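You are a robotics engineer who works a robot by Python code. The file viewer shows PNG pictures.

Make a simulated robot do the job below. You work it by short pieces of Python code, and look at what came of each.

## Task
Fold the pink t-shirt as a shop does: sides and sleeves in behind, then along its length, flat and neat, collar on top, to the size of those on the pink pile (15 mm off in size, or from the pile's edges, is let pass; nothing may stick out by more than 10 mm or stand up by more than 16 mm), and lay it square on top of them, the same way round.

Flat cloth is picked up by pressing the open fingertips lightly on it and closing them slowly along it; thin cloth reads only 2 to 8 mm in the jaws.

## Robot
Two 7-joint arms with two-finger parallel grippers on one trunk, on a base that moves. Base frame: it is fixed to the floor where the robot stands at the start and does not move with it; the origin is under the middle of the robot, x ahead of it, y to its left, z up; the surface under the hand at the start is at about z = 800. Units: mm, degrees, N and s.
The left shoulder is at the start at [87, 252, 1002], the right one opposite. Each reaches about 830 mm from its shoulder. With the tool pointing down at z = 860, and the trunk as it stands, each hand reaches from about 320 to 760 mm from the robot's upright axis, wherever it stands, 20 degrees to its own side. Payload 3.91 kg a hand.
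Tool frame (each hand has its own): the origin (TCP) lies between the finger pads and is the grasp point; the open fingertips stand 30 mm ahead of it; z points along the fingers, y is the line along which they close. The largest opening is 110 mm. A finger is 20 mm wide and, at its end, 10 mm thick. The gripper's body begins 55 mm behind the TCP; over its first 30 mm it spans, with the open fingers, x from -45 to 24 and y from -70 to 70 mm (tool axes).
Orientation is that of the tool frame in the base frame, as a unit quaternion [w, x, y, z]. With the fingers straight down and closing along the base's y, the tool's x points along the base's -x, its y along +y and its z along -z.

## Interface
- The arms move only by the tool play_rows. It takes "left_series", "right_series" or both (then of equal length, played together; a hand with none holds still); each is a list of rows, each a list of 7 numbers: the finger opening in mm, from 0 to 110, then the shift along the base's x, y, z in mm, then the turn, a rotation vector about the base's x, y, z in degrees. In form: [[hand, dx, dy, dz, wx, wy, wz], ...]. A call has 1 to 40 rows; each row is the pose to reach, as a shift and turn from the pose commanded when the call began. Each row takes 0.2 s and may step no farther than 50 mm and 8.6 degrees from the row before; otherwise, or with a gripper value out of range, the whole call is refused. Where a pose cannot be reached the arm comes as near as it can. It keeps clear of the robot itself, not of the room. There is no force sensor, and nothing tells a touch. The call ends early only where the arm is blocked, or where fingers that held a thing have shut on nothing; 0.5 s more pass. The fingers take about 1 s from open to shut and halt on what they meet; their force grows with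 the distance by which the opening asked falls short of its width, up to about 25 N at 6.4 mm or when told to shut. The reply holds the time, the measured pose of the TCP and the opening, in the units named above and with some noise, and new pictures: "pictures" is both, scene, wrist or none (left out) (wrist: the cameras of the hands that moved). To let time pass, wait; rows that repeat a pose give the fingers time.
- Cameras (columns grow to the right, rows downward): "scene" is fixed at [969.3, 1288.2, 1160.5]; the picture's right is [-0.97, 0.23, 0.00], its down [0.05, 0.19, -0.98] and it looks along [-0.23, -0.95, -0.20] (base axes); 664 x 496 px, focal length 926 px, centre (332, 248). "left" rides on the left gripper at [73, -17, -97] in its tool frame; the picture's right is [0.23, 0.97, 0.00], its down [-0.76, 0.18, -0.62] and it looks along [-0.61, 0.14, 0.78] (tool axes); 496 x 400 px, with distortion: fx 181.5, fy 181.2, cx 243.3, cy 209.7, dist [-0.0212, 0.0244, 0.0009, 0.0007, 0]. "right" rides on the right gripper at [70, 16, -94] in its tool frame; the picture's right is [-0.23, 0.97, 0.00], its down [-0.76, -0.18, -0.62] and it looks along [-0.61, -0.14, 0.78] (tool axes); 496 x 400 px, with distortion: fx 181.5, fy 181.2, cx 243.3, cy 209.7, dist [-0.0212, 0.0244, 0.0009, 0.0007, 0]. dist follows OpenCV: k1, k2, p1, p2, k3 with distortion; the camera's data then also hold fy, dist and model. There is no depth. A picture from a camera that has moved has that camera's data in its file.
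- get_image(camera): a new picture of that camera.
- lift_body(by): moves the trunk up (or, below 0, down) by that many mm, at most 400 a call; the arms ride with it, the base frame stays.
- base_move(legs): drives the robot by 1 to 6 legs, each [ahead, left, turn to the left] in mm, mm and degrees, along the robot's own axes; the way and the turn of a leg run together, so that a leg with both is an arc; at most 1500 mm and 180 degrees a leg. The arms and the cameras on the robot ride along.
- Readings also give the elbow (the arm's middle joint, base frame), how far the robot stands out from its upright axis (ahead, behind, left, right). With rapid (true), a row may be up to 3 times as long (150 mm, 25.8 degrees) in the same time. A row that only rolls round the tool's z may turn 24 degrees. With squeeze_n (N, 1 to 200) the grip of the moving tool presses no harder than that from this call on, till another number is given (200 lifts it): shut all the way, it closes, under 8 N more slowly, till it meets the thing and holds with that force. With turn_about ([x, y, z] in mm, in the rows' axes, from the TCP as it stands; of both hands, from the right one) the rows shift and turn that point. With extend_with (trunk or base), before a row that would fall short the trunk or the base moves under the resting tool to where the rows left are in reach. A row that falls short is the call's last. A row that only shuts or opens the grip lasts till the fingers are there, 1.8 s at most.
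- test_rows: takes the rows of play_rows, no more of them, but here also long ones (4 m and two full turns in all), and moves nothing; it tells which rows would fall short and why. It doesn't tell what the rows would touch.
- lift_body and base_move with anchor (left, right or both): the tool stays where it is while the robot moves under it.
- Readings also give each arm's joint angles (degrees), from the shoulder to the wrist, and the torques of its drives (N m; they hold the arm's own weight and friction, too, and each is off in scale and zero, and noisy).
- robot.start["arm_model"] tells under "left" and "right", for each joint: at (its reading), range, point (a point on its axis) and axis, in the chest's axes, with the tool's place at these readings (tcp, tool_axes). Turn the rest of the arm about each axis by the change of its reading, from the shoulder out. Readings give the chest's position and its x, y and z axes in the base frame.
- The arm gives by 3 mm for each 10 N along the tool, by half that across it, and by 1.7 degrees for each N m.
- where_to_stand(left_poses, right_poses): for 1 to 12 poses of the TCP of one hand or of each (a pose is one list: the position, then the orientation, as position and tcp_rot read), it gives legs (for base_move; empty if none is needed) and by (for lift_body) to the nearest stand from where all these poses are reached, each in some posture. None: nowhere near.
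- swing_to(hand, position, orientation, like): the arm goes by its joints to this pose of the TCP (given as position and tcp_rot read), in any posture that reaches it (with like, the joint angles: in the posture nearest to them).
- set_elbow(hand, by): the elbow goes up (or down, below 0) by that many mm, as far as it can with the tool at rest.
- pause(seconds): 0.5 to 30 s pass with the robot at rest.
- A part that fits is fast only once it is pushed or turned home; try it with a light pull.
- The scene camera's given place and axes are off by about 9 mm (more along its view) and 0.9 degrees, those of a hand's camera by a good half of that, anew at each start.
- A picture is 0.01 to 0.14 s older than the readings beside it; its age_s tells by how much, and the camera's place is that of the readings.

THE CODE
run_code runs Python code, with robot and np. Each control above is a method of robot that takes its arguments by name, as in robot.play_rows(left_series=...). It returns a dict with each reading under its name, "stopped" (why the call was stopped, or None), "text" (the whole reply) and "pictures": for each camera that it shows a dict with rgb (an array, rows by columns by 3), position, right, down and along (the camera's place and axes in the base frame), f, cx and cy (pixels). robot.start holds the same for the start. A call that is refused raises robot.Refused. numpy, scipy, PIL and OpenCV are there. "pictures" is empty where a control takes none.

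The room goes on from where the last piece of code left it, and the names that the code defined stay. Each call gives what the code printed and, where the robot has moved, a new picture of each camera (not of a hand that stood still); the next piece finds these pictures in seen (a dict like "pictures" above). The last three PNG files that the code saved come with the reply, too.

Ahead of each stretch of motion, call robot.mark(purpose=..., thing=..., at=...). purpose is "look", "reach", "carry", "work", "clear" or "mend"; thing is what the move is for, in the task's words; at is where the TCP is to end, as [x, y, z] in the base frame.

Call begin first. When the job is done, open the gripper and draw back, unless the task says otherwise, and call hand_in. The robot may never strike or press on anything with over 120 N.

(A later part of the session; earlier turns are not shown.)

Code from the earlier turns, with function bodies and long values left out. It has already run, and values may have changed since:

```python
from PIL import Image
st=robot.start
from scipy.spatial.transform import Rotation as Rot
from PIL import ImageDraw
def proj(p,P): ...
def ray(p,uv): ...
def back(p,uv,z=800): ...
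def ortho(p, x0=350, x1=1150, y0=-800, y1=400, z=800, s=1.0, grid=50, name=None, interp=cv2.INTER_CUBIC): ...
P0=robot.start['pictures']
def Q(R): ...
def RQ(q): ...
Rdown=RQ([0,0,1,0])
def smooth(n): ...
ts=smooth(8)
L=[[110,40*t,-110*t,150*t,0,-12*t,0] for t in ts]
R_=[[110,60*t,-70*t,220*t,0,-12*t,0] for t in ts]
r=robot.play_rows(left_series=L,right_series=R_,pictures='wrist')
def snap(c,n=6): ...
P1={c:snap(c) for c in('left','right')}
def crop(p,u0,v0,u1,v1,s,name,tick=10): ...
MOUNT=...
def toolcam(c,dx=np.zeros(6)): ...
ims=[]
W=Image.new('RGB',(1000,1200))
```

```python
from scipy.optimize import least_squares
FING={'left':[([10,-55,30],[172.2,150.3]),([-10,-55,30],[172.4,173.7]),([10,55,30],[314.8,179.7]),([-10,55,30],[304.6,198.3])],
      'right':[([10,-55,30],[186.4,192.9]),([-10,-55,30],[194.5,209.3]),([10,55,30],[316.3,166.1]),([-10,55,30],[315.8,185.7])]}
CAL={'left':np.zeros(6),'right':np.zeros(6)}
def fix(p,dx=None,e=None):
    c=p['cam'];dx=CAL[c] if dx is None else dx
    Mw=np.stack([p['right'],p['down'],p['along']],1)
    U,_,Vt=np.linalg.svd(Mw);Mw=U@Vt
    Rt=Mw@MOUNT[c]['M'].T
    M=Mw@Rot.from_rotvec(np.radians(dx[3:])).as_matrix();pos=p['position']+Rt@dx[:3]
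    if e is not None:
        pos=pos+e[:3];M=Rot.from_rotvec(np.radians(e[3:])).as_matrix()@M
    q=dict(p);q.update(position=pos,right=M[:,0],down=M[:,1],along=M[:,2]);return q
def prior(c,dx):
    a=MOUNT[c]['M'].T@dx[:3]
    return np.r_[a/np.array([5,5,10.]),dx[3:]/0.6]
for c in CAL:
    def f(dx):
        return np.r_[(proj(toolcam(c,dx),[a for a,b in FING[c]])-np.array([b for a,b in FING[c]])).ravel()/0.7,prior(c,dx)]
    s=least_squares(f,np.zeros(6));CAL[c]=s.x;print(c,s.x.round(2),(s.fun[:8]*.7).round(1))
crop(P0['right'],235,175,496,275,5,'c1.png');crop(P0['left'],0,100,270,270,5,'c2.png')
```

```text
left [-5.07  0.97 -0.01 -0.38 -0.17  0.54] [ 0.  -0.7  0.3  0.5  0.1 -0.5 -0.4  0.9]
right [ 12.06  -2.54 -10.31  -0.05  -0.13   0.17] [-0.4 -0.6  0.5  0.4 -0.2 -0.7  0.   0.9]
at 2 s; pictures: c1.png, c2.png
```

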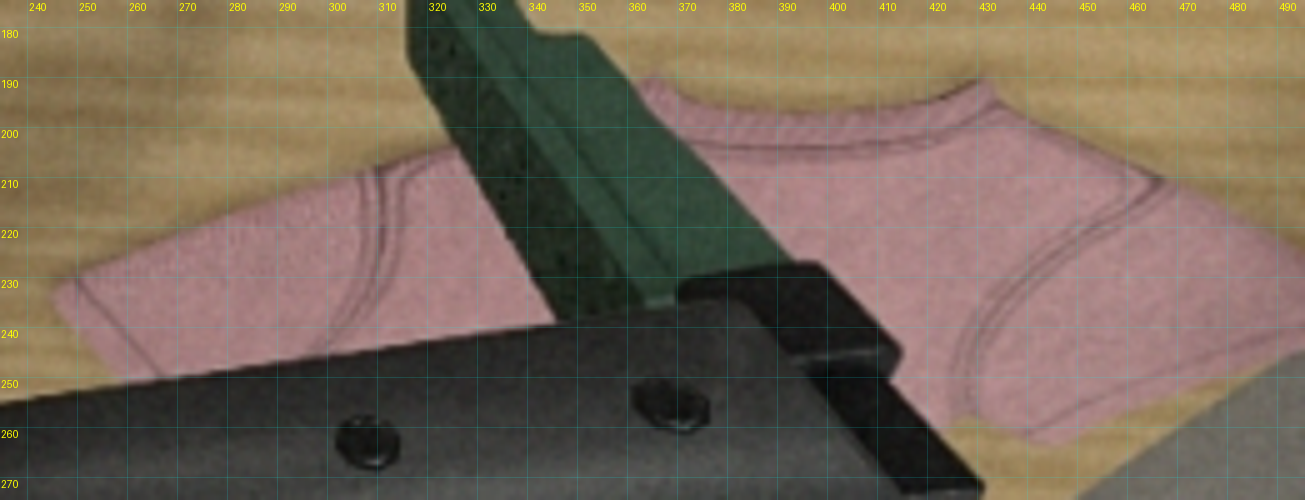

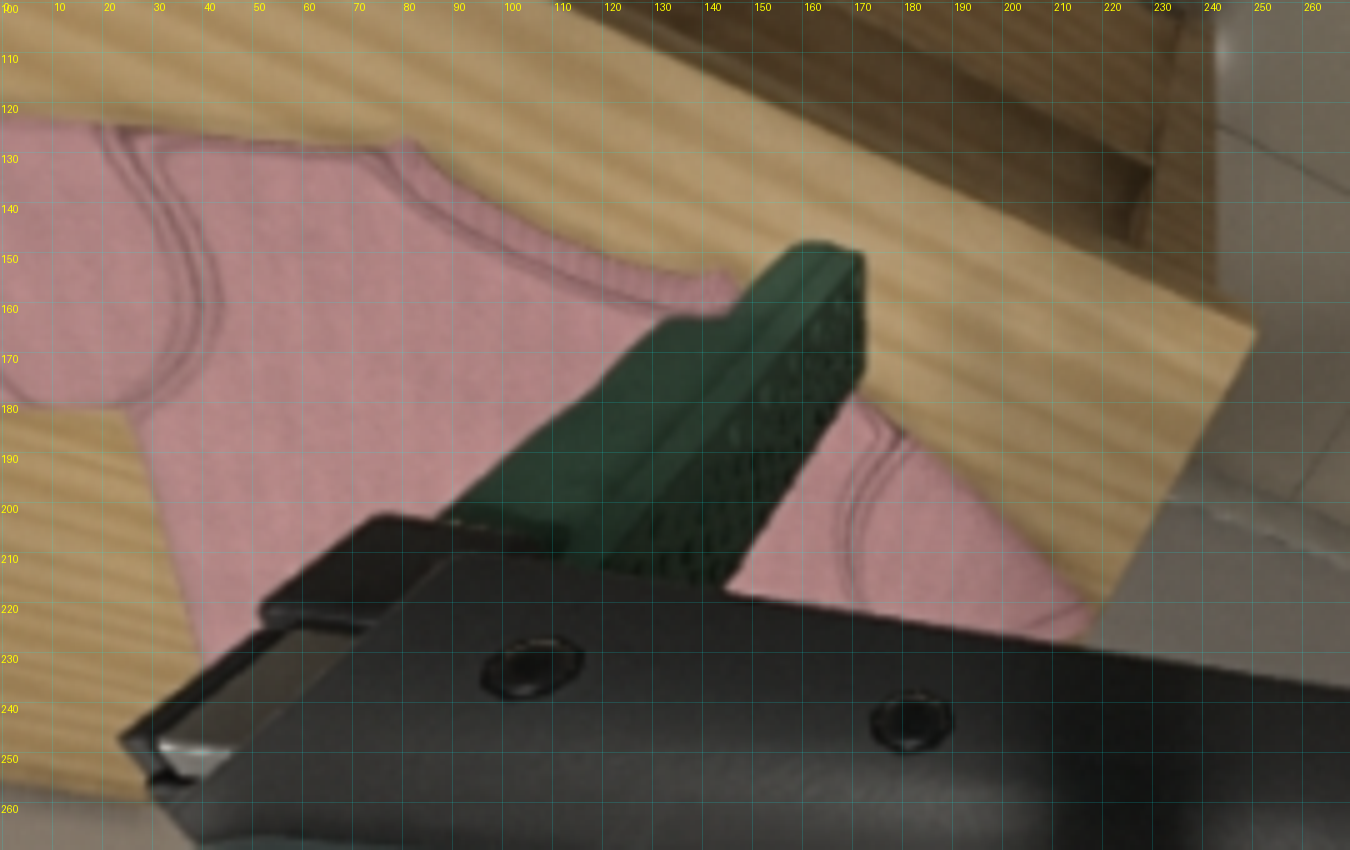

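```python
VIEWS={'R1':P1['right'],'L1':P1['left'],'R0':P0['right'],'L0':P0['left']}
OBS={'R1':dict(colR=(358.2,66.5),colL=(409,64.8),nkR=(351.5,72.5),nkL=(410,70.3),shR=(313.7,89.7),shL=(431.2,86.5),cuRt=(259.5,119.2),cuRs=(264.5,115.7),cuRb=(275.8,150.2),apR=(289.2,144.5),apL=(398.3,142.8),cuLb=(407.8,148.8),cuLt=(456.2,115.8),hemR=(276.8,201.7),Tfr=(146.7,218.2)),
'L1':dict(colR=(175.8,60.3),colL=(221.5,87),nkR=(170.3,62.3),nkL=(224.5,93.8),shR=(132.3,58.5),shL=(244.3,119.8),cuRt=(70.3,57.8),cuRs=(75.5,57.5),cuRb=(105,112.3),apR=(121.8,113.5),apL=(231,162),cuLb=(240,169.8),cuLt=(268.5,156.3),hemL=(207.8,206),Tnl=(308.3,100),Tfl=(222.8,221.5)),
'R0':dict(colR=(365.5,189.3),colL=(431.5,189.9),nkL=(433.9,194.9),shR=(310.3,207.9),shL=(467.1,210.3),cuRt=(244.5,232.3),cuRs=(249.9,230.1),apL=(428.1,258.5),cuLb=(445.5,263.5)),
'L0':dict(colR=(81.9,127.1),colL=(145.1,153.9),nkR=(74.7,129.3),shR=(23.3,124.7),shL=(180.5,185.5),apR=(24.9,181.5),cuLt=(218.5,223.9),Tnl=(250.9,165.5))}
def BA(zprior=(800,10),verbose=True):
    names=sorted({k for v in OBS.values() for k in v});vn=list(OBS)
    X0=[]
    for n in names:
        v=[v for v in vn if n in OBS[v]][0];X0.append(back(fix(VIEWS[v]),[OBS[v][n]],802)[0,:2])
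    x0=np.r_[CAL['left'],CAL['right'],800,np.zeros(6*len(vn)),np.ravel(X0)]
    def un(x): return {'left':x[:6],'right':x[6:12]},x[12],x[13:13+6*len(vn)].reshape(-1,6),x[13+6*len(vn):].reshape(-1,2)
    def f(x):
        cal,z,E,X=un(x);res=[]
        for i,v in enumerate(vn):
            q=fix(VIEWS[v],cal[VIEWS[v]['cam']],E[i]);ks=list(OBS[v])
            P=np.array([[*X[names.index(k)],z+(0 if k[0]=='T' else 3)] for k in ks])
            res.append((proj(q,P)-np.array([OBS[v][k] for k in ks])).ravel()/0.6)
        for c in cal:
            res.append((proj(toolcam(c,cal[c]),[a for a,b in FING[c]])-np.array([b for a,b in FING[c]])).ravel()/0.7);res.append(prior(c,cal[c]))
        res.append((E/np.array([2,2,2,.25,.25,.25])).ravel());res.append([(z-zprior[0])/zprior[1]])
        return np.concatenate(res)
    s=least_squares(f,x0);cal,z,E,X=un(s.x)
    cov=np.linalg.inv(s.jac.T@s.jac);sd=np.sqrt(np.diag(cov))
    if verbose: print('cal',{c:cal[c].round(2) for c in cal},'z',z.round(1),'+-',sd[12].round(1),'\nE',E.round(2),'rms',np.sqrt(np.mean(s.fun**2)))
    return cal,z,dict(zip(vn,E)),dict(zip(names,X))
cal,zt,E,LM=BA();CAL.update(cal)
for k,v in LM.items():print(k,v.round(1))
a=LM['Tfl']-LM['Tnl'];b=LM['Tfl']-LM['Tfr'];print(np.linalg.norm(a),np.degrees(np.arctan2(a[1],a[0])),np.linalg.norm(b),np.degrees(np.arctan2(b[1],b[0]))-90)
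lr=sum(LM[k+'L'+s]-LM[k+'R'+s] for k,s in(('sh',''),('ap',''),('cu','t'),('cu','b'),('hem','')));ang=np.degrees(np.arctan2(lr[1],lr[0]))-90
mid=lambda k,s='':(LM[k+'L'+s]+LM[k+'R'+s])/2
ax=mid('hem')-mid('col');print('shirt angle',ang,np.degrees(np.arctan2(ax[1],ax[0])),'len',np.linalg.norm(ax))
U=np.array([np.cos(np.radians(ang)),np.sin(np.radians(ang))]);V=np.array([-U[1],U[0]]);O=mid('col')
for k,v in LM.items():print(k,np.round([(v-O)@U,(v-O)@V],1))
```

```text
cal {'left': array([-5.52,  1.1 , -0.38, -0.13, -0.16,  0.46]), 'right': array([ 10.04,   1.16, -10.71,   0.4 ,  -1.46,   0.05])} z 794.8 +- 2.8 
E [[ 0.85 -0.62 -0.3  -0.04 -0.13  0.04]
 [-1.13 -0.28  0.91  0.    0.09  0.04]
 [ 0.72  0.9   0.64 -0.11  0.21 -0.26]
 [-0.44  0.   -1.04 -0.07 -0.    0.04]] rms 0.5989699864386632
Tfl [1128.     1.3]
Tfr [ 921.3 -879.2]
Tnl [601.7 126.1]
apL [808.9 -16.2]
apR [ 736.6 -307.2]
colL [621.4 -71.1]
colR [ 597.  -167.6]
cuLb [834.   19.5]
cuLt [765.2  86.5]
cuRb [ 744.  -347.2]
cuRs [ 644.1 -364.1]
cuRt [ 648.4 -375.7]
hemL [1037.2  -70.4]
hemR [ 961.1 -363.9]
nkL [632.6 -64.2]
nkR [ 603.2 -179.2]
shL [677.4  -6.1]
shR [ 615.4 -252.9]
540.9409531267005 -13.342651148723002 904.4213446134673 -13.210659592631828
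shirt angle -14.102143596197791 -14.080690490636657 len 402.01627666771765
Tfl [473.8 243.4]
Tfr [ 487.8 -660.9]
Tnl [-67.1 236.2]
apL [168.6 148.7]
apR [ 169.3 -151.2]
colL [ 0.1 49.8]
colR [ -0.1 -49.8]
cuLb [184.2 189.4]
cuLt [101.1 237.6]
cuRb [ 186.3 -188.2]
cuRs [  93.5 -228.9]
cuRt [ 100.5 -239.1]
hemL [403.1 151.7]
hemR [ 400.9 -151.4]
nkL [ 9.2 59.2]
nkR [  8.8 -59.5]
shL [ 38.5 126.4]
shR [  38.6 -128. ]
at 2 s; pictures: none, as the robot has not moved
```

```python
FV={v:fix(VIEWS[v],None,E[v]) for v in VIEWS}
def tri(obs):
    A=np.zeros((3,3));b=np.zeros(3)
    for p,uv in obs:
        d=ray(p,[uv])[0];M=np.eye(3)-np.outer(d,d);A+=M;b+=M@p['position']
    X=np.linalg.solve(A,b);return X.round(1),[np.round(proj(p,X)-uv,1) for p,uv in obs]
print(tri([(FV['R1'],(233.4,181.7)),(FV['L1'],(47.8,127.5))]))
print(tri([(FV['R1'],(225.4,156.7)),(FV['L1'],(18.3,81.5))]))
print(tri([(FV['R1'],(228.9,194.5)),(FV['L1'],(42.5,139.5))]))
ortho(FV['R1'],x0=620,x1=920,y0=-730,y1=-420,z=828,s=3,name='c1.png',grid=20)
ortho(FV['L1'],x0=620,x1=920,y0=-730,y1=-420,z=828,s=3,name='c2.png',grid=20)
crop(P0['right'],100,235,220,290,10,'c3.png')
```

```text
(array([ 808.4, -486.9,  820.3]), [array([0.1, 0.6]), array([ 0.1, -0.8])])
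(array([ 714.6, -483.1,  819.4]), [array([-0. , -0.1]), array([0. , 0.1])])
(array([ 846.1, -512.9,  829.6]), [array([-0. , -0.2]), array([-0. ,  0.2])])
at 2 s; pictures: c1.png, c2.png, c3.png
```

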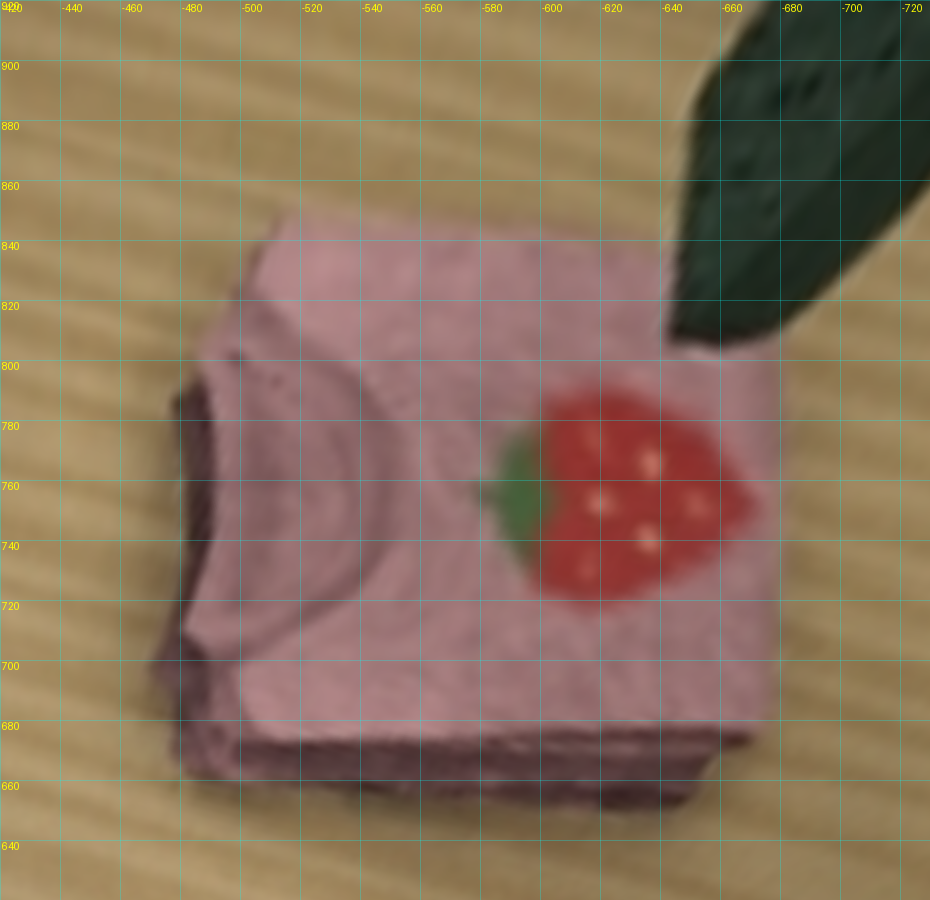

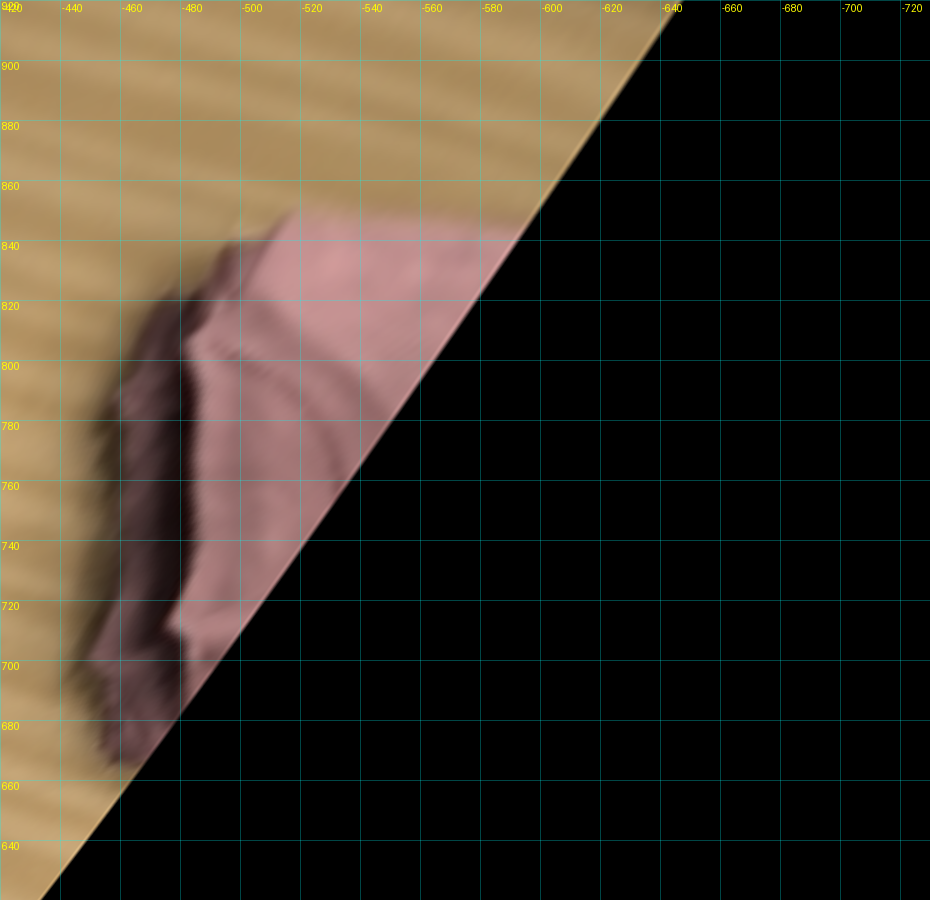

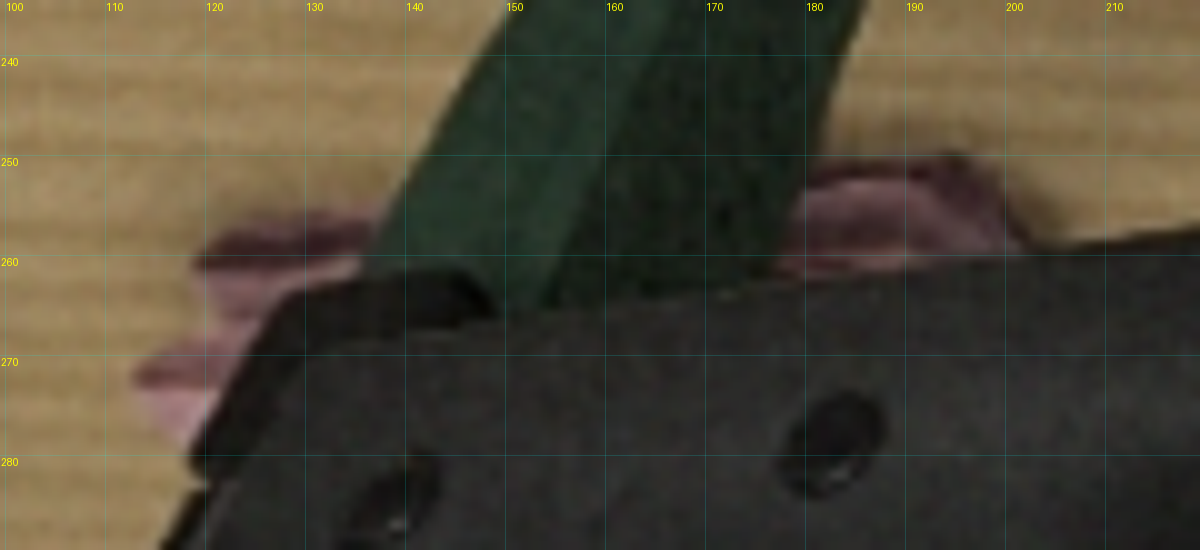

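```python
cur=r
def rows_to(hand,poses,cur):
    p0=np.array(cur[hand+'_position']);R0=RQ(cur[hand+'_tcp_rot'])
    return [[o,*(np.asarray(p)-p0),*np.degrees((R*R0.inv()).as_rotvec())] for o,p,R in poses]
for x in(700,740,780,820,860,900):
    for tilt in(0,30):
        R=Rot.from_euler('y',-tilt,degrees=True)*Rdown
        t=robot.test_rows(left_series=rows_to('left',[(40,[x,250,825],R)],cur))
        print(x,tilt,t['text'].replace('\n',' | '))
print(t)
# scene camera refinement and the knee's place
S=P0['scene']
pts=[([*LM['Tnl'],zt],(388,348)),([*(LM['Tfr']+LM['Tnl']-LM['Tfl']),zt],(365,237))]
for P,uv in pts: print(proj(S,P),uv)
for h,uv in(('left',None),('right',None)):
    for s in(-60,60): print(h,proj(S,np.array(st[h+'_position'])+[0,s,-30]))
crop(S,300,330,664,496,3,'c1.png',tick=20)
```

```text
700 0 every row is in reach
700 30 every row is in reach
740 0 left hand would fall short: row 1 (row 1: the arm is stretched; short by 24.0 mm and 1.0 degrees; the last pose is in reach with the trunk moved by -100.0 mm; with extend_with the robot looks for a place from which the rows are in reach)
740 30 every row is in reach
780 0 left hand would fall short: row 1 (row 1: the arm is stretched; short by 114.0 mm and 3.0 degrees; no clear posture reaches the last pose from here; it does with the base 100.0 mm ahead and 0.0 to the left; with extend_with the robot looks for a place from which the rows are in reach)
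780 30 every row is in reach
820 0 left hand would fall short: row 1 (row 1: the arm is stretched; short by 202.0 mm and 4.0 degrees; no clear posture reaches the last pose from here; it does with the base 200.0 mm ahead and 0.0 to the left; with extend_with the robot looks for a place from which the rows are in reach)
820 30 every row is in reach
860 0 left hand would fall short: row 1 (row 1: the arm is stretched; short by 281.0 mm and 6.0 degrees; no clear posture reaches the last pose from here; it does with the base 200.0 mm ahead and 0.0 to the left; with extend_with the robot looks for a place from which the rows are in reach)
860 30 left hand would fall short: row 1 (row 1: the arm is stretched; short by 83.0 mm and 3.0 degrees; no clear posture reaches the last pose from here; it does with the base 100.0 mm ahead and 0.0 to the left; with extend_with the robot looks for a place from which the rows are in reach)
900 0 left hand would fall short: row 1 (row 1: the arm is stretched; short by 353.0 mm and 8.0 degrees; no clear posture reaches the last pose from here; it does with the base 200.0 mm ahead and 0.0 to the left and the trunk moved by -150.0; with extend_with the robot looks for a place from which the rows are in reach)
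900 30 left hand would fall short: row 1 (row 1: the arm is stretched; short by 174.0 mm and 6.0 degrees; no clear posture reaches the last pose from here; it does with the base 100.0 mm ahead and 0.0 to the left and the trunk moved by -150.0; with extend_with the robot looks for a place from which the rows are in reach)
{'stopped': None, 'text': 'left hand would fall short: row 1 (row 1: the arm is stretched; short by 174.0 mm and 6.0 degrees; no clear posture reaches the last pose from here; it does with the base 100.0 mm ahead and 0.0 to the left and the trunk moved by -150.0; with extend_with the robot looks for a place from which the rows are in reach)', 'left hand would fall short': 'row 1 (row 1: the arm is stretched; short by 174.0 mm and 6.0 degrees; no clear posture reaches the last pose from here; it does with the base 100.0 mm ahead and 0.0 to the left and the trunk moved by -150.0; with extend_with the robot looks for a place from which the rows are in reach)', 'pictures': {}}
[396.44141823 335.12576668] (388, 348)
[368.48357106 222.5028542 ] (365, 237)
left [430.43252947 178.55234805]
left [460.88649747 189.52498672]
right [374.55171223 195.91486862]
right [393.1708867  205.23145552]
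at 2 s; pictures: scene, c1.png
```

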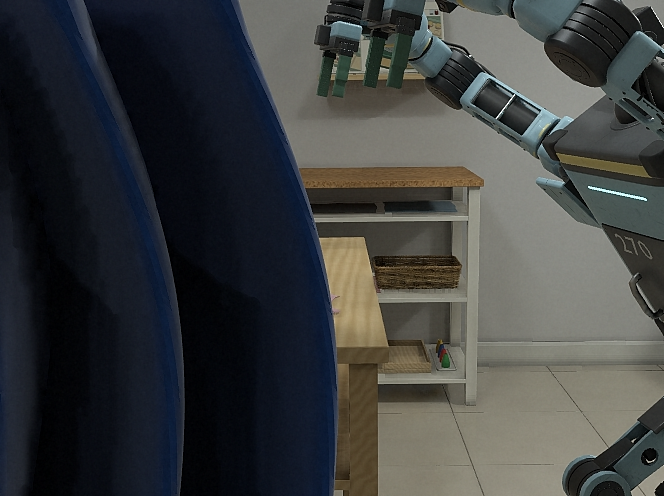

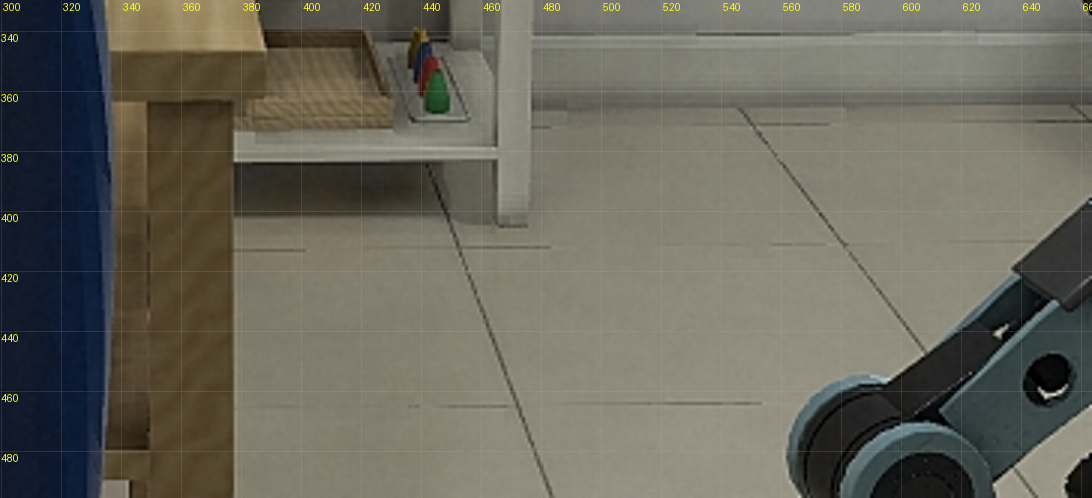

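```python
for v in('L0','R0'):
    for z in(0,150,300):
        print(v,z,back(FV[v],[[u,1] for u in(0,60,120,180,240,300,360,420,495)],z)[:,:2].round(0).tolist())
g=lambda p:np.clip((p['rgb']/255.)**0.7*255,0,255).astype(np.uint8)
Image.fromarray(np.vstack([g(P0['left'])[:110],g(P0['right'])[:150]])).resize((496*3,260*3),Image.BICUBIC).save('c1.png')
```

```text
L0 0 [[522.0, -879.0], [451.0, -672.0], [384.0, -449.0], [322.0, -216.0], [265.0, 22.0], [212.0, 262.0], [165.0, 499.0], [128.0, 731.0], [94.0, 1004.0]]
L0 150 [[513.0, -751.0], [452.0, -572.0], [394.0, -379.0], [340.0, -177.0], [290.0, 29.0], [245.0, 237.0], [204.0, 443.0], [172.0, 643.0], [143.0, 880.0]]
L0 300 [[505.0, -623.0], [453.0, -472.0], [403.0, -309.0], [358.0, -138.0], [316.0, 37.0], [278.0, 212.0], [243.0, 386.0], [216.0, 556.0], [191.0, 756.0]]
R0 0 [[40.0, -1171.0], [70.0, -962.0], [110.0, -744.0], [158.0, -522.0], [213.0, -299.0], [271.0, -79.0], [332.0, 135.0], [398.0, 337.0], [484.0, 570.0]]
R0 150 [[92.0, -1047.0], [118.0, -869.0], [152.0, -682.0], [194.0, -492.0], [240.0, -301.0], [290.0, -113.0], [343.0, 70.0], [399.0, 244.0], [472.0, 443.0]]
R0 300 [[145.0, -924.0], [166.0, -776.0], [195.0, -620.0], [229.0, -462.0], [268.0, -303.0], [309.0, -146.0], [353.0, 6.0], [400.0, 151.0], [461.0, 316.0]]
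at 2 s; pictures: c1.png
```

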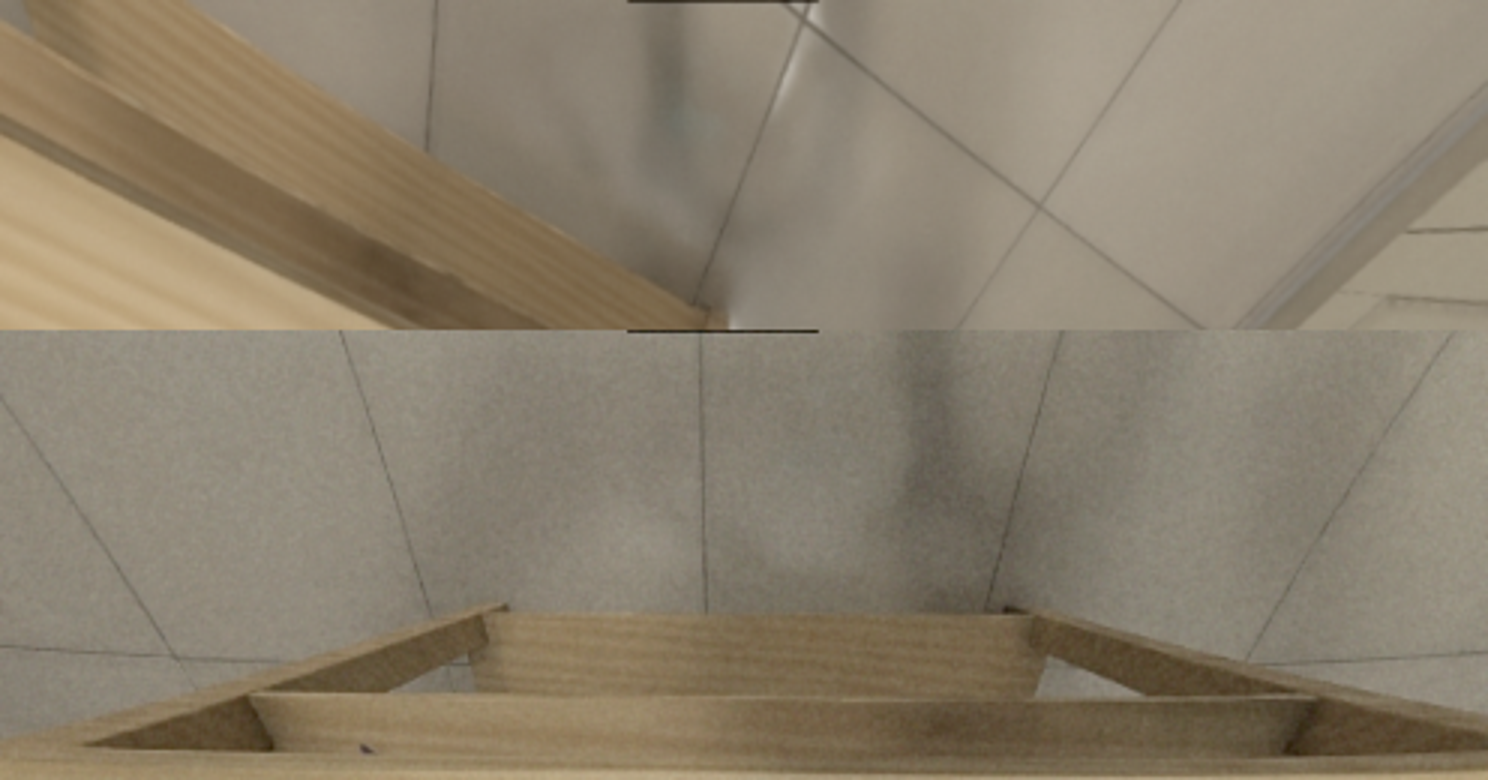

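```python
ZT=796.0
ANG=-14.1
def Rz(a): return Rot.from_euler('z',a,degrees=True)
def Ry(a): return Rot.from_euler('y',a,degrees=True)
def Rx(a): return Rot.from_euler('x',a,degrees=True)
RS=Rz(ANG)
def W(u,v,h=0): return np.array([*(O+u*U+v*V),ZT+h])
def SH(P): 
    P=np.asarray(P,float);d=P[...,:2]-O;return np.stack([d@U,d@V,P[...,2]-ZT],-1)
def ori(yaw=0,tilt=0,roll=0):
    # shirt frame; tilt: fingers point ahead; roll>0: fingers point to +V
    return RS*Rx(roll)*Rz(yaw)*Ry(-tilt)*Rdown
def pose(u,v,h,R):
    # (u,v,h): the lowest edge of the fingertips
    sx=np.clip(-R.apply([1,0,0])[2]/0.1,-1,1)
    return W(u,v,h)-R.apply([10*sx,0,30]),R
def emu(stand,p,R):
    su,sv,sy=stand;B=W(su,sv);B[2]=0;Rb=Rz(ANG+sy)
    return Rb.inv().apply(p-B),Rb.inv()*R
def sidefold(s,near,far,n=8,F=85):
    # near/far: dict(u,v,yaw,tilt,roll1)
    out=[]
    for g in(near,far):
        rad=g['v']-F;L=[]
        R0=ori(s*g['yaw'],g['tilt'],s*g.get('roll0',0))
        L.append((40,*pose(g['u'],s*g['v'],70,R0)))
        for a in np.linspace(0,1,n+1):
            R=ori(s*g['yaw'],g['tilt'],s*(g.get('roll0',0)*(1-a)+g['roll1']*a))
            L.append((40,*pose(g['u'],s*(F+rad*np.cos(a*np.pi)),0.8*rad*np.sin(a*np.pi)+8*a,R)))
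        out.append(L)
    return out
def oracle(stand,Lp,Rp):
    home={'left':(40,np.array([480,250,1000.]),Rdown),'right':(40,np.array([480,-250,1000.]),Rdown)}
    A=[home['left']]+[(o,*emu(stand,p,R)) for o,p,R in Lp];B=[home['right']]+[(o,*emu(stand,p,R)) for o,p,R in Rp]
    return robot.test_rows(left_series=rows_to('left',A,cur),right_series=rows_to('right',B,cur))['text'].replace('\n',' | ')
import time
t0=time.time()
for stand in[(-375,180,0),(-375,100,0),(-385,50,15),(-385,-30,20),(-385,-80,25)]:
    for nt,nr in((0,0),(25,0),(25,25)):
        N,Fa=sidefold(1,dict(u=125,v=200,yaw=0,tilt=nt,roll1=nr),dict(u=388,v=132,yaw=15,tilt=28,roll1=35))
        print(stand,nt,nr,oracle(stand,N,Fa)[:330])
print(time.time()-t0)
```

```text
(-375, 180, 0) 0 0 left hand would fall short: row 8, 9, 10, 11 (row 8: the arm would meet the robot's body; short by 18.0 mm and 0.0 degrees; no clear posture reaches the last pose from here; it does with the base 0.0 mm ahead and -100.0 to the left; it does with the tool turned by [-30.0, 0.0, 0.0] degrees about the base axes; with extend_with t
(-375, 180, 0) 25 0 left hand would fall short: row 9, 10, 11 (row 9: the arm would meet the robot's body; short by 42.0 mm and 0.0 degrees; no clear posture reaches the last pose from here; it does with the base -71.0 mm ahead and -71.0 to the left; it does with the tool turned by [-14.0, 0.0, -6.0] degrees about the base axes; with extend_with th
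(-375, 180, 0) 25 25 left hand would fall short: row 8, 9, 10, 11 (row 8: the arm would meet the robot's body; short by 46.0 mm and 3.0 degrees; no clear posture reaches the last pose from here; it does with the base 0.0 mm ahead and -200.0 to the left; with extend_with the robot looks for a place from which the rows are in reach)
(-375, 100, 0) 0 0 right hand would fall short: row 2 (row 2: the arm would meet the robot's body; short by 7.0 mm and 1.0 degrees; another posture of the arm reaches the last pose; with extend_with the robot looks for a place from which the rows are in reach)
(-375, 100, 0) 25 0 right hand would fall short: row 2 (row 2: the arm would meet the robot's body; short by 7.0 mm and 1.0 degrees; another posture of the arm reaches the last pose; with extend_with the robot looks for a place from which the rows are in reach)
(-375, 100, 0) 25 25 left hand would fall short: row 9, 10, 11 (row 9: the arm would meet the robot's body; short by 11.0 mm and 1.0 degrees; no clear posture reaches the last pose from here; it does with the base -71.0 mm ahead and -71.0 to the left; it does with the tool turned by [-14.0, 3.0, -6.0] degrees about the base axes; with extend_with th
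(-385, 50, 15) 0 0 left hand would fall short: row 8, 9, 10, 11 (row 8: the arm would meet the robot's body; short by 18.0 mm and 0.0 degrees; no clear posture reaches the last pose from here; it does with the base 0.0 mm ahead and -100.0 to the left; it does with the tool turned by [-29.0, 8.0, 0.0] degrees about the base axes; with extend_with t
(-385, 50, 15) 25 0 left hand would fall short: row 9, 10, 11 (row 9: the arm would meet the robot's body; short by 18.0 mm and 0.0 degrees; no clear posture reaches the last pose from here; it does with the base -71.0 mm ahead and -71.0 to the left; it does with the tool turned by [-13.0, 4.0, -6.0] degrees about the base axes; with extend_with th
(-385, 50, 15) 25 25 left hand would fall short: row 8, 9, 10, 11 (row 8: the arm would meet the robot's body; short by 29.0 mm and 2.0 degrees; no clear posture reaches the last pose from here; it does with the base 0.0 mm ahead and -100.0 to the left and the trunk moved by 150.0; with extend_with the robot looks for a place from which the rows are
(-385, -30, 20) 0 0 left hand would fall short: row 9, 10, 11 (row 9: the arm would meet the robot's body; short by 21.0 mm and 0.0 degrees; no clear posture reaches the last pose from here; it does with the base -71.0 mm ahead and -71.0 to the left; it does with the tool turned by [-14.0, 5.0, 0.0] degrees about the base axes; with extend_with the
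(-385, -30, 20) 25 0 every row is in reach
(-385, -30, 20) 25 25 left hand would fall short: row 9, 10, 11 (row 9: the arm would meet the robot's body; short by 37.0 mm and 3.0 degrees; no clear posture reaches the last pose from here; it does with the base -71.0 mm ahead and -71.0 to the left; it does with the tool turned by [-24.0, 14.0, -11.0] degrees about the base axes; with extend_with 
(-385, -80, 25) 0 0 left hand would fall short: row 9, 10, 11 (row 9: the arm would meet the robot's body; short by 21.0 mm and 0.0 degrees; no clear posture reaches the last pose from here; it does with the base -71.0 mm ahead and -71.0 to the left; it does with the tool turned by [-14.0, 6.0, 0.0] degrees about the base axes; with extend_with the
(-385, -80, 25) 25 0 every row is in reach
(-385, -80, 25) 25 25 left hand would fall short: row 9, 10, 11 (row 9: the arm would meet the robot's body; short by 11.0 mm and 1.0 degrees; no clear posture reaches the last pose from here; it does with the base -71.0 mm ahead and -71.0 to the left; it does with the tool turned by [-12.0, -3.0, -9.0] degrees about the base axes; with extend_with t
4.087884187698364
at 2 s; pictures: scene
```

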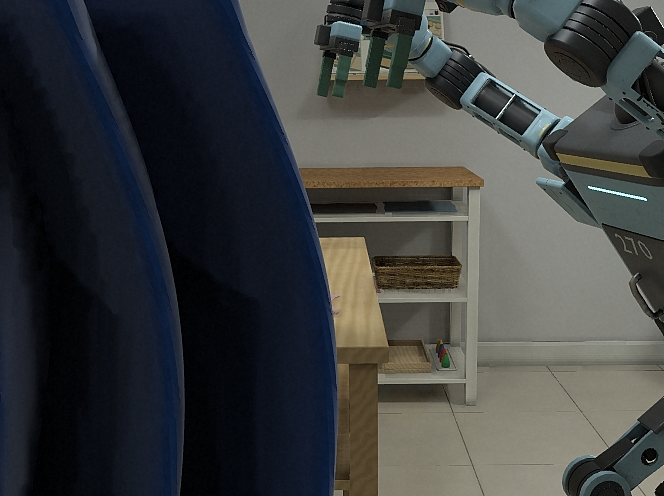

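```python
def stand_of(legs):
    x,y,h=0.8,-1.1,0.
    for a,l,t in legs:
        th=np.radians(h+t/2);x+=a*np.cos(th)-l*np.sin(th);y+=a*np.sin(th)+l*np.cos(th);h+=t
    s=SH([x,y,0]);return s[0].round(),s[1].round(),round(h-ANG,1)
for u,v in((250,0),(300,0),(340,0),(385,0),(385,-135),(385,-300),(420,-300),(450,-300)):
    for hand in('left','right'):
        p,R=pose(u,v,0,ori())
        w=robot.where_to_stand(**{hand+'_poses':[[*p,*Q(R)]]})
        print(u,v,hand,w['text'].replace('\n',' '), stand_of(w['legs']) if w.get('legs') else None)
```

```text
250 0 left legs: [[225.0, -225.0, 0.0], [0.0, 0.0, -15.0]] by: 0.0 (np.float64(-346.0), np.float64(-197.0), -0.9)
250 0 right legs: [[300.0, 75.0, 0.0]] by: 0.0 (np.float64(-346.0), np.float64(112.0), 14.1)
300 0 left legs: [[225.0, -225.0, 0.0], [0.0, 0.0, -30.0]] by: 0.0 (np.float64(-346.0), np.float64(-197.0), -15.9)
300 0 right legs: [[300.0, 75.0, 0.0]] by: 0.0 (np.float64(-346.0), np.float64(112.0), 14.1)
340 0 left legs: [[225.0, -75.0, 0.0], [0.0, 0.0, -60.0]] by: 0.0 (np.float64(-382.0), np.float64(-51.0), -45.9)
340 0 right legs: [[300.0, 75.0, 0.0], [0.0, 0.0, 15.0]] by: 0.0 (np.float64(-346.0), np.float64(112.0), 29.1)
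385 0 left legs: [[225.0, -150.0, 0.0], [0.0, 0.0, -60.0]] by: 0.0 (np.float64(-364.0), np.float64(-124.0), -45.9)
385 0 right legs: [[300.0, 75.0, 0.0], [0.0, 0.0, 30.0]] by: 0.0 (np.float64(-346.0), np.float64(112.0), 44.1)
385 -135 left legs: [[225.0, -225.0, 0.0], [0.0, 0.0, -60.0]] by: 0.0 (np.float64(-346.0), np.float64(-197.0), -45.9)
385 -135 right legs: [[300.0, 75.0, 0.0], [0.0, 0.0, 30.0]] by: 0.0 (np.float64(-346.0), np.float64(112.0), 44.1)
385 -300 left legs: [[150.0, -450.0, 0.0], [0.0, 0.0, -60.0]] by: 0.0 (np.float64(-364.0), np.float64(-433.0), -45.9)
385 -300 right legs: [[225.0, -150.0, 0.0], [0.0, 0.0, 30.0]] by: 0.0 (np.float64(-364.0), np.float64(-124.0), 44.1)
420 -300 left legs: [[225.0, -225.0, 0.0], [0.0, 0.0, -90.0]] by: 0.0 (np.float64(-346.0), np.float64(-197.0), -75.9)
420 -300 right legs: [[225.0, -225.0, 0.0], [0.0, 0.0, 30.0]] by: 0.0 (np.float64(-346.0), np.float64(-197.0), 44.1)
450 -300 left legs: [[225.0, -225.0, 0.0], [0.0, 0.0, -90.0]] by: 0.0 (np.float64(-346.0), np.float64(-197.0), -75.9)
450 -300 right legs: [[225.0, -225.0, 0.0], [0.0, 0.0, 30.0]] by: -100.0 (np.float64(-346.0), np.float64(-197.0), 44.1)
at 2 s; pictures: scene
```

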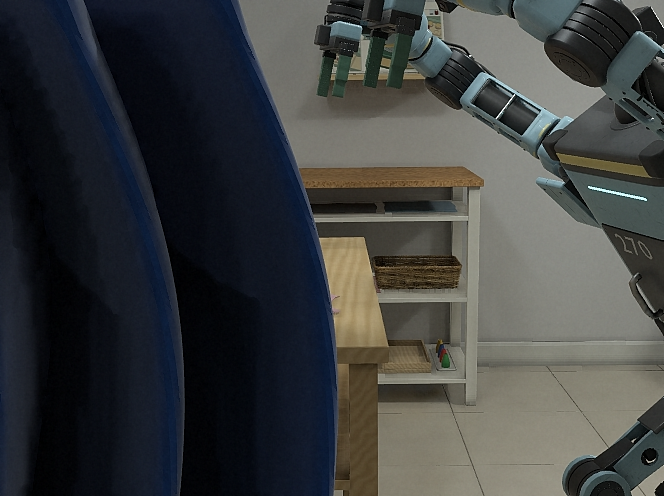

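```python
def pose(u,v,h,R,o=4):
    # (u,v): middle of the fingertips' end; h: height of their lowest corner over the table
    c=R.apply([[x,y,0] for x in(-10,10) for y in(-o/2-7,o/2+7)])
    return W(u,v,h-c[:,2].min())-R.apply([0,0,30]),R
def sidefold(s,near,far,n=6,F=85):
    out=[]
    for g in(near,far):
        rad=g['v']-F;L=[]
        R0=ori(s*g['yaw'],g['tilt'],s*g.get('roll0',0))
        L.append((40,*pose(g['u'],s*g['v'],90,R0)))
        for a in np.linspace(0,1,n+1):
            R=ori(s*g['yaw'],g['tilt'],s*(g.get('roll0',0)*(1-a)+g['roll1']*a))
            L.append((40,*pose(g['u'],s*(F+g.get('rad',rad)*np.cos(a*np.pi) if a else g['v']),0.8*rad*np.sin(a*np.pi)+8*a,R)))
        L.append((40,*pose(g['u'],s*(F-rad-25),50,R)))
        out.append(L)
    return out
import re
def brief(t): return 'OK' if t.startswith('every') else ' || '.join(re.findall(r'(\w+ hand would fall short: row [\d, ]+\(row \d+: [^;]*; short by [\d.]+)',t)).replace(' hand would fall short','').replace('the arm','')
for stand in[(-355,0,30),(-355,-50,30),(-355,0,40),(-355,-50,40),(-355,-100,40),(-355,-50,50),(-355,-100,50)]:
    for nt,nr,r0 in((20,0,-25),(20,0,0),(20,25,-10),(30,35,0)):
        N,Fa=sidefold(1,dict(u=130,v=192,rad=95,yaw=0,tilt=nt,roll1=nr),dict(u=368,v=141,yaw=-90,tilt=0,roll0=r0,roll1=48))
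        print(stand,nt,nr,r0,brief(oracle(stand,N,Fa)))
```

```text
(-355, 0, 30) 20 0 -25 left: row 7, 8, 9, 10 (row 7:  would meet the robot's body; short by 39.0 || right: row 2, 3, 4 (row 2:  is stretched; short by 20.0
(-355, 0, 30) 20 0 0 left: row 7, 8, 9, 10 (row 7:  would meet the robot's body; short by 39.0
(-355, 0, 30) 20 25 -10 left: row 6, 7, 8, 9, 10 (row 6:  would meet the robot's body; short by 29.0
(-355, 0, 30) 30 35 0 left: row 6, 7, 8, 9, 10 (row 6:  would meet the robot's body; short by 25.0
(-355, -50, 30) 20 0 -25 left: row 8, 9, 10 (row 8:  would meet the robot's body; short by 10.0 || right: row 2, 3, 4 (row 2:  is stretched; short by 46.0
(-355, -50, 30) 20 0 0 left: row 8, 9, 10 (row 8:  would meet the robot's body; short by 10.0 || right: row 2 (row 2:  is stretched; short by 3.0
(-355, -50, 30) 20 25 -10 left: row 7, 8, 9, 10 (row 7:  would meet the robot's body; short by 38.0 || right: row 2, 3, 4 (row 2:  is stretched; short by 23.0
(-355, -50, 30) 30 35 0 left: row 7, 8, 9, 10 (row 7:  would meet the robot's body; short by 37.0 || right: row 2 (row 2:  is stretched; short by 3.0
(-355, 0, 40) 20 0 -25 left: row 5, 6, 7, 8, 9, 10 (row 5:  would meet the robot's body; short by 33.0
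(-355, 0, 40) 20 0 0 left: row 5, 6, 7, 8, 9, 10 (row 5:  would meet the robot's body; short by 33.0
(-355, 0, 40) 20 25 -10 left: row 5, 6, 7, 8, 9, 10 (row 5:  would meet the robot's body; short by 37.0
(-355, 0, 40) 30 35 0 left: row 5, 6, 7, 8, 9, 10 (row 5:  would meet the robot's body; short by 24.0
(-355, -50, 40) 20 0 -25 left: row 6, 7, 8, 9, 10 (row 6:  would meet the robot's body; short by 12.0 || right: row 2, 3 (row 2:  is stretched; short by 10.0
(-355, -50, 40) 20 0 0 left: row 6, 7, 8, 9, 10 (row 6:  would meet the robot's body; short by 12.0
(-355, -50, 40) 20 25 -10 left: row 5, 6, 7, 8, 9, 10 (row 5:  would meet the robot's body; short by 11.0
(-355, -50, 40) 30 35 0 left: row 6, 7, 8, 9, 10 (row 6:  would meet the robot's body; short by 35.0
(-355, -100, 40) 20 0 -25 left: row 7, 8, 9, 10 (row 7:  would meet the robot's body; short by 24.0 || right: row 2, 3, 4 (row 2:  is stretched; short by 36.0
(-355, -100, 40) 20 0 0 left: row 7, 8, 9, 10 (row 7:  would meet the robot's body; short by 24.0
(-355, -100, 40) 20 25 -10 left: row 6, 7, 8, 9, 10 (row 6:  would meet the robot's body; short by 9.0 || right: row 2, 3 (row 2:  is stretched; short by 11.0
(-355, -100, 40) 30 35 0 left: row 6, 7, 8, 9, 10 (row 6:  would meet the robot's body; short by 5.0
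(-355, -50, 50) 20 0 -25 left: row 2, 4, 5, 6, 7, 8, 9, 10 (row 2:  would meet the robot's body; short by 26.0
(-355, -50, 50) 20 0 0 left: row 2, 4, 5, 6, 7, 8, 9, 10 (row 2:  would meet the robot's body; short by 26.0
(-355, -50, 50) 20 25 -10 left: row 2, 4, 5, 6, 7, 8, 9, 10 (row 2:  would meet the robot's body; short by 26.0
(-355, -50, 50) 30 35 0 left: row 5, 6, 7, 8, 9, 10 (row 5:  would meet the robot's body; short by 48.0
(-355, -100, 50) 20 0 -25 left: row 5, 6, 7, 8, 9, 10 (row 5:  would meet the robot's body; short by 24.0
(-355, -100, 50) 20 0 0 left: row 5, 6, 7, 8, 9, 10 (row 5:  would meet the robot's body; short by 24.0
(-355, -100, 50) 20 25 -10 left: row 5, 6, 7, 8, 9, 10 (row 5:  would meet the robot's body; short by 50.0
(-355, -100, 50) 30 35 0 left: row 5, 6, 7, 8, 9, 10 (row 5:  would meet the robot's body; short by 13.0
at 2 s; pictures: scene
```

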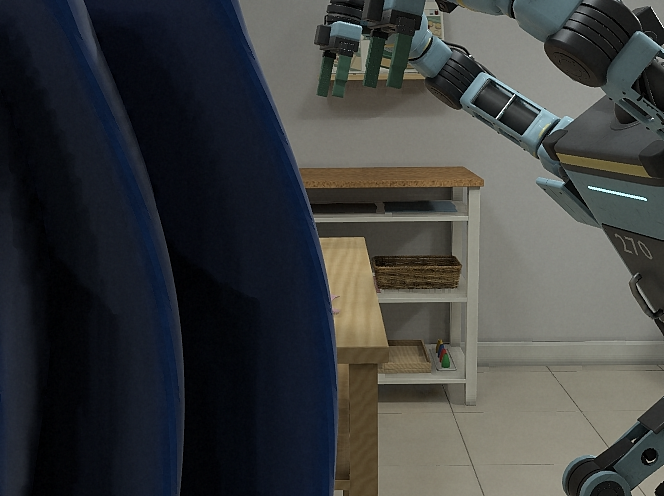

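```python
def oracle1(stand,hand,Lp):
    s=1 if hand=='left' else -1
    A=[(40,np.array([480,250*s,1000.]),Rdown)]+[(o,*emu(stand,p,R)) for o,p,R in Lp]
    B=[(40,np.array([400,-480*s,1000.]),Rdown)]*len(A)
    oth='right' if s==1 else 'left'
    return robot.test_rows(**{hand+'_series':rows_to(hand,A,cur),oth+'_series':rows_to(oth,B,cur)})['text'].replace('\n',' | ')
for yaw in(10,20,30):
  for v0 in(-100,-50,0,50,100):
    stand=(-352,v0,yaw);res=[]
    for nt,nr in((0,0),(20,0),(10,30)):
        N,Fa=sidefold(1,dict(u=130,v=192,rad=95,yaw=0,tilt=nt,roll1=nr),dict(u=368,v=141,yaw=-90,tilt=0,roll0=0,roll1=48))
        res.append('ok' if brief(oracle1(stand,'left',N))=='OK' else '--')
    res.append('|')
    for r0 in(-20,0,15):
        N,Fa=sidefold(1,dict(u=130,v=192,rad=95,yaw=0,tilt=nt,roll1=nr),dict(u=368,v=141,yaw=-90,tilt=0,roll0=r0,roll1=48))
        res.append('ok' if brief(oracle1(stand,'right',Fa))=='OK' else '--')
    print(stand,res)
```

```text
(-352, -100, 10) ['--', '--', '--', '|', '--', '--', '--']
(-352, -50, 10) ['--', '--', '--', '|', '--', '--', '--']
(-352, 0, 10) ['--', '--', '--', '|', '--', '--', '--']
(-352, 50, 10) ['--', '--', '--', '|', '--', '--', '--']
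(-352, 100, 10) ['--', '--', '--', '|', '--', '--', '--']
(-352, -100, 20) ['--', '--', '--', '|', '--', '--', '--']
(-352, -50, 20) ['--', '--', '--', '|', '--', '--', '--']
(-352, 0, 20) ['--', '--', '--', '|', '--', '--', '--']
(-352, 50, 20) ['--', '--', '--', '|', '--', '--', '--']
(-352, 100, 20) ['--', '--', '--', '|', '--', '--', '--']
(-352, -100, 30) ['--', '--', '--', '|', '--', '--', '--']
(-352, -50, 30) ['--', '--', '--', '|', '--', '--', '--']
(-352, 0, 30) ['--', '--', '--', '|', '--', '--', '--']
(-352, 50, 30) ['--', '--', '--', '|', '--', '--', '--']
(-352, 100, 30) ['--', '--', '--', '|', '--', '--', '--']
at 2 s; pictures: scene
```

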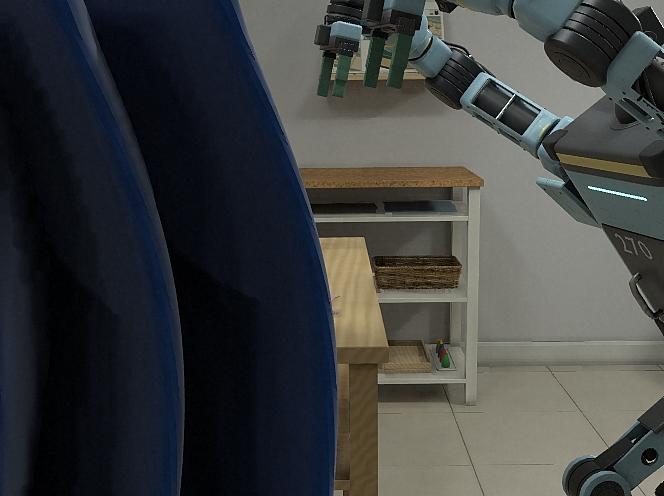

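```python
print(oracle1((-352,0,20),'left',N)[:600])
def oracle1(stand,hand,Lp):
    s=1 if hand=='left' else -1
    A=[(40,np.array([480,250*s,1000.]),Rdown)]+[(o,*emu(stand,p,R)) for o,p,R in Lp]
    B=[(40,np.array([480,-450*s,1000.]),Rdown)]*len(A)
    oth='right' if s==1 else 'left'
    t=robot.test_rows(**{hand+'_series':rows_to(hand,A,cur),oth+'_series':rows_to(oth,B,cur)})
    k=hand+' hand would fall short'
    return k+': '+t[k] if k in t else 'every'
for yaw in(10,20,30):
  for v0 in(-100,-50,0,50,100):
    stand=(-352,v0,yaw);res=[]
    for nt,nr in((0,0),(20,0),(10,30)):
        N,Fa=sidefold(1,dict(u=130,v=192,rad=95,yaw=0,tilt=nt,roll1=nr),dict(u=368,v=141,yaw=-90,tilt=0,roll0=0,roll1=48))
        res.append('ok' if brief(oracle1(stand,'left',N))=='OK' else '--')
    res.append('|')
    for r0 in(-20,0,15):
        N,Fa=sidefold(1,dict(u=130,v=192,rad=95,yaw=0,tilt=nt,roll1=nr),dict(u=368,v=141,yaw=-90,tilt=0,roll0=r0,roll1=48))
        res.append('ok' if brief(oracle1(stand,'right',Fa))=='OK' else '--')
    print(stand,res)
```

```text
left hand would fall short: row 7, 8, 9, 10 (row 7: the arm would meet the robot's body; short by 39.0 mm and 4.0 degrees; no clear posture reaches the last pose from here; it does with the base 0.0 mm ahead and -200.0 to the left; with extend_with the robot looks for a place from which the rows are in reach) | right hand would fall short: row 1, 2, 3, 4, 5, 6, 7, 8, 9, 10 (row 1: joint 1, 6 at its end (1 is at the shoulder); short by 22.0 mm and 1.0 degrees; another posture of the arm reaches the last pose; with extend_with the robot looks for a place from which the rows are in reach)
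(-352, -100, 10) ['ok', 'ok', 'ok', '|', '--', '--', '--']
(-352, -50, 10) ['ok', 'ok', '--', '|', '--', '--', '--']
(-352, 0, 10) ['ok', 'ok', '--', '|', '--', '--', '--']
(-352, 50, 10) ['--', '--', '--', '|', '--', '--', '--']
(-352, 100, 10) ['--', '--', '--', '|', '--', '--', 'ok']
(-352, -100, 20) ['ok', 'ok', '--', '|', '--', '--', '--']
(-352, -50, 20) ['--', 'ok', '--', '|', '--', '--', '--']
(-352, 0, 20) ['--', '--', '--', '|', '--', '--', 'ok']
(-352, 50, 20) ['--', '--', '--', '|', '--', 'ok', 'ok']
(-352, 100, 20) ['--', '--', '--', '|', '--', 'ok', 'ok']
(-352, -100, 30) ['--', 'ok', '--', '|', '--', '--', 'ok']
(-352, -50, 30) ['--', '--', '--', '|', '--', 'ok', 'ok']
(-352, 0, 30) ['--', '--', '--', '|', '--', 'ok', 'ok']
(-352, 50, 30) ['--', '--', '--', '|', 'ok', 'ok', 'ok']
(-352, 100, 30) ['--', '--', '--', '|', 'ok', 'ok', 'ok']
at 2 s; pictures: scene
```

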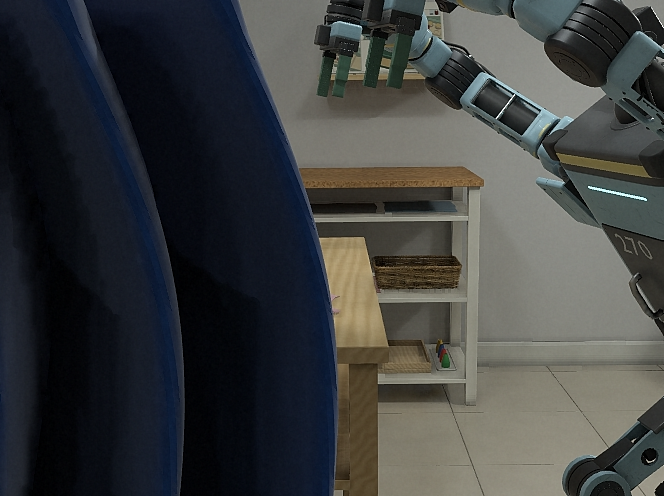

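```python
def okside(stand,s,nt,nr,ft,fr,fyaw=0,assign=2,nu=128,nv=172,fu=385,fv=106):
    N,Fa=sidefold(s,dict(u=nu,v=nv+18,rad=nv-85+5,yaw=0,tilt=nt,roll1=nr),dict(u=fu,v=fv+18,rad=fv-85+10,yaw=fyaw,tilt=ft,roll1=fr),n=4)
    a,b=(N,Fa) if (s==1)==(assign==2) else (Fa,N)
    return brief(oracle(stand,a,b))
for yaw in(0,10,20,30):
  for v0 in(-150,-100,-50,0,50):
    stand=(-355,v0,yaw);res=[]
    for nt,nr,ft in((10,0,20),(20,0,25),(20,20,25),(25,35,30)):
        t=okside(stand,1,nt,nr,ft,42,fyaw=10)
        res.append('ok' if t=='OK' else ('L' if 'left' in t else '-')+('R' if 'right' in t else '-'))
    print(stand,res)
```

```text
(-355, -150, 0) ['-R', '-R', '-R', '-R']
(-355, -100, 0) ['-R', '-R', '-R', '-R']
(-355, -50, 0) ['-R', '-R', '-R', '-R']
(-355, 0, 0) ['-R', '-R', '-R', 'LR']
(-355, 50, 0) ['-R', '-R', 'LR', 'LR']
(-355, -150, 10) ['-R', '-R', '-R', '-R']
(-355, -100, 10) ['-R', '-R', '-R', '-R']
(-355, -50, 10) ['-R', '-R', '-R', 'LR']
(-355, 0, 10) ['-R', 'ok', 'L-', 'L-']
(-355, 50, 10) ['L-', 'L-', 'L-', 'L-']
(-355, -150, 20) ['-R', '-R', '-R', '-R']
(-355, -100, 20) ['-R', 'ok', 'ok', 'L-']
(-355, -50, 20) ['ok', 'ok', 'L-', 'L-']
(-355, 0, 20) ['L-', 'L-', 'L-', 'L-']
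(-355, 50, 20) ['L-', 'L-', 'L-', 'L-']
(-355, -150, 30) ['ok', 'ok', 'L-', 'L-']
(-355, -100, 30) ['L-', 'ok', 'L-', 'L-']
(-355, -50, 30) ['L-', 'L-', 'L-', 'L-']
(-355, 0, 30) ['L-', 'L-', 'L-', 'L-']
(-355, 50, 30) ['L-', 'L-', 'L-', 'L-']
at 2 s; pictures: scene
```

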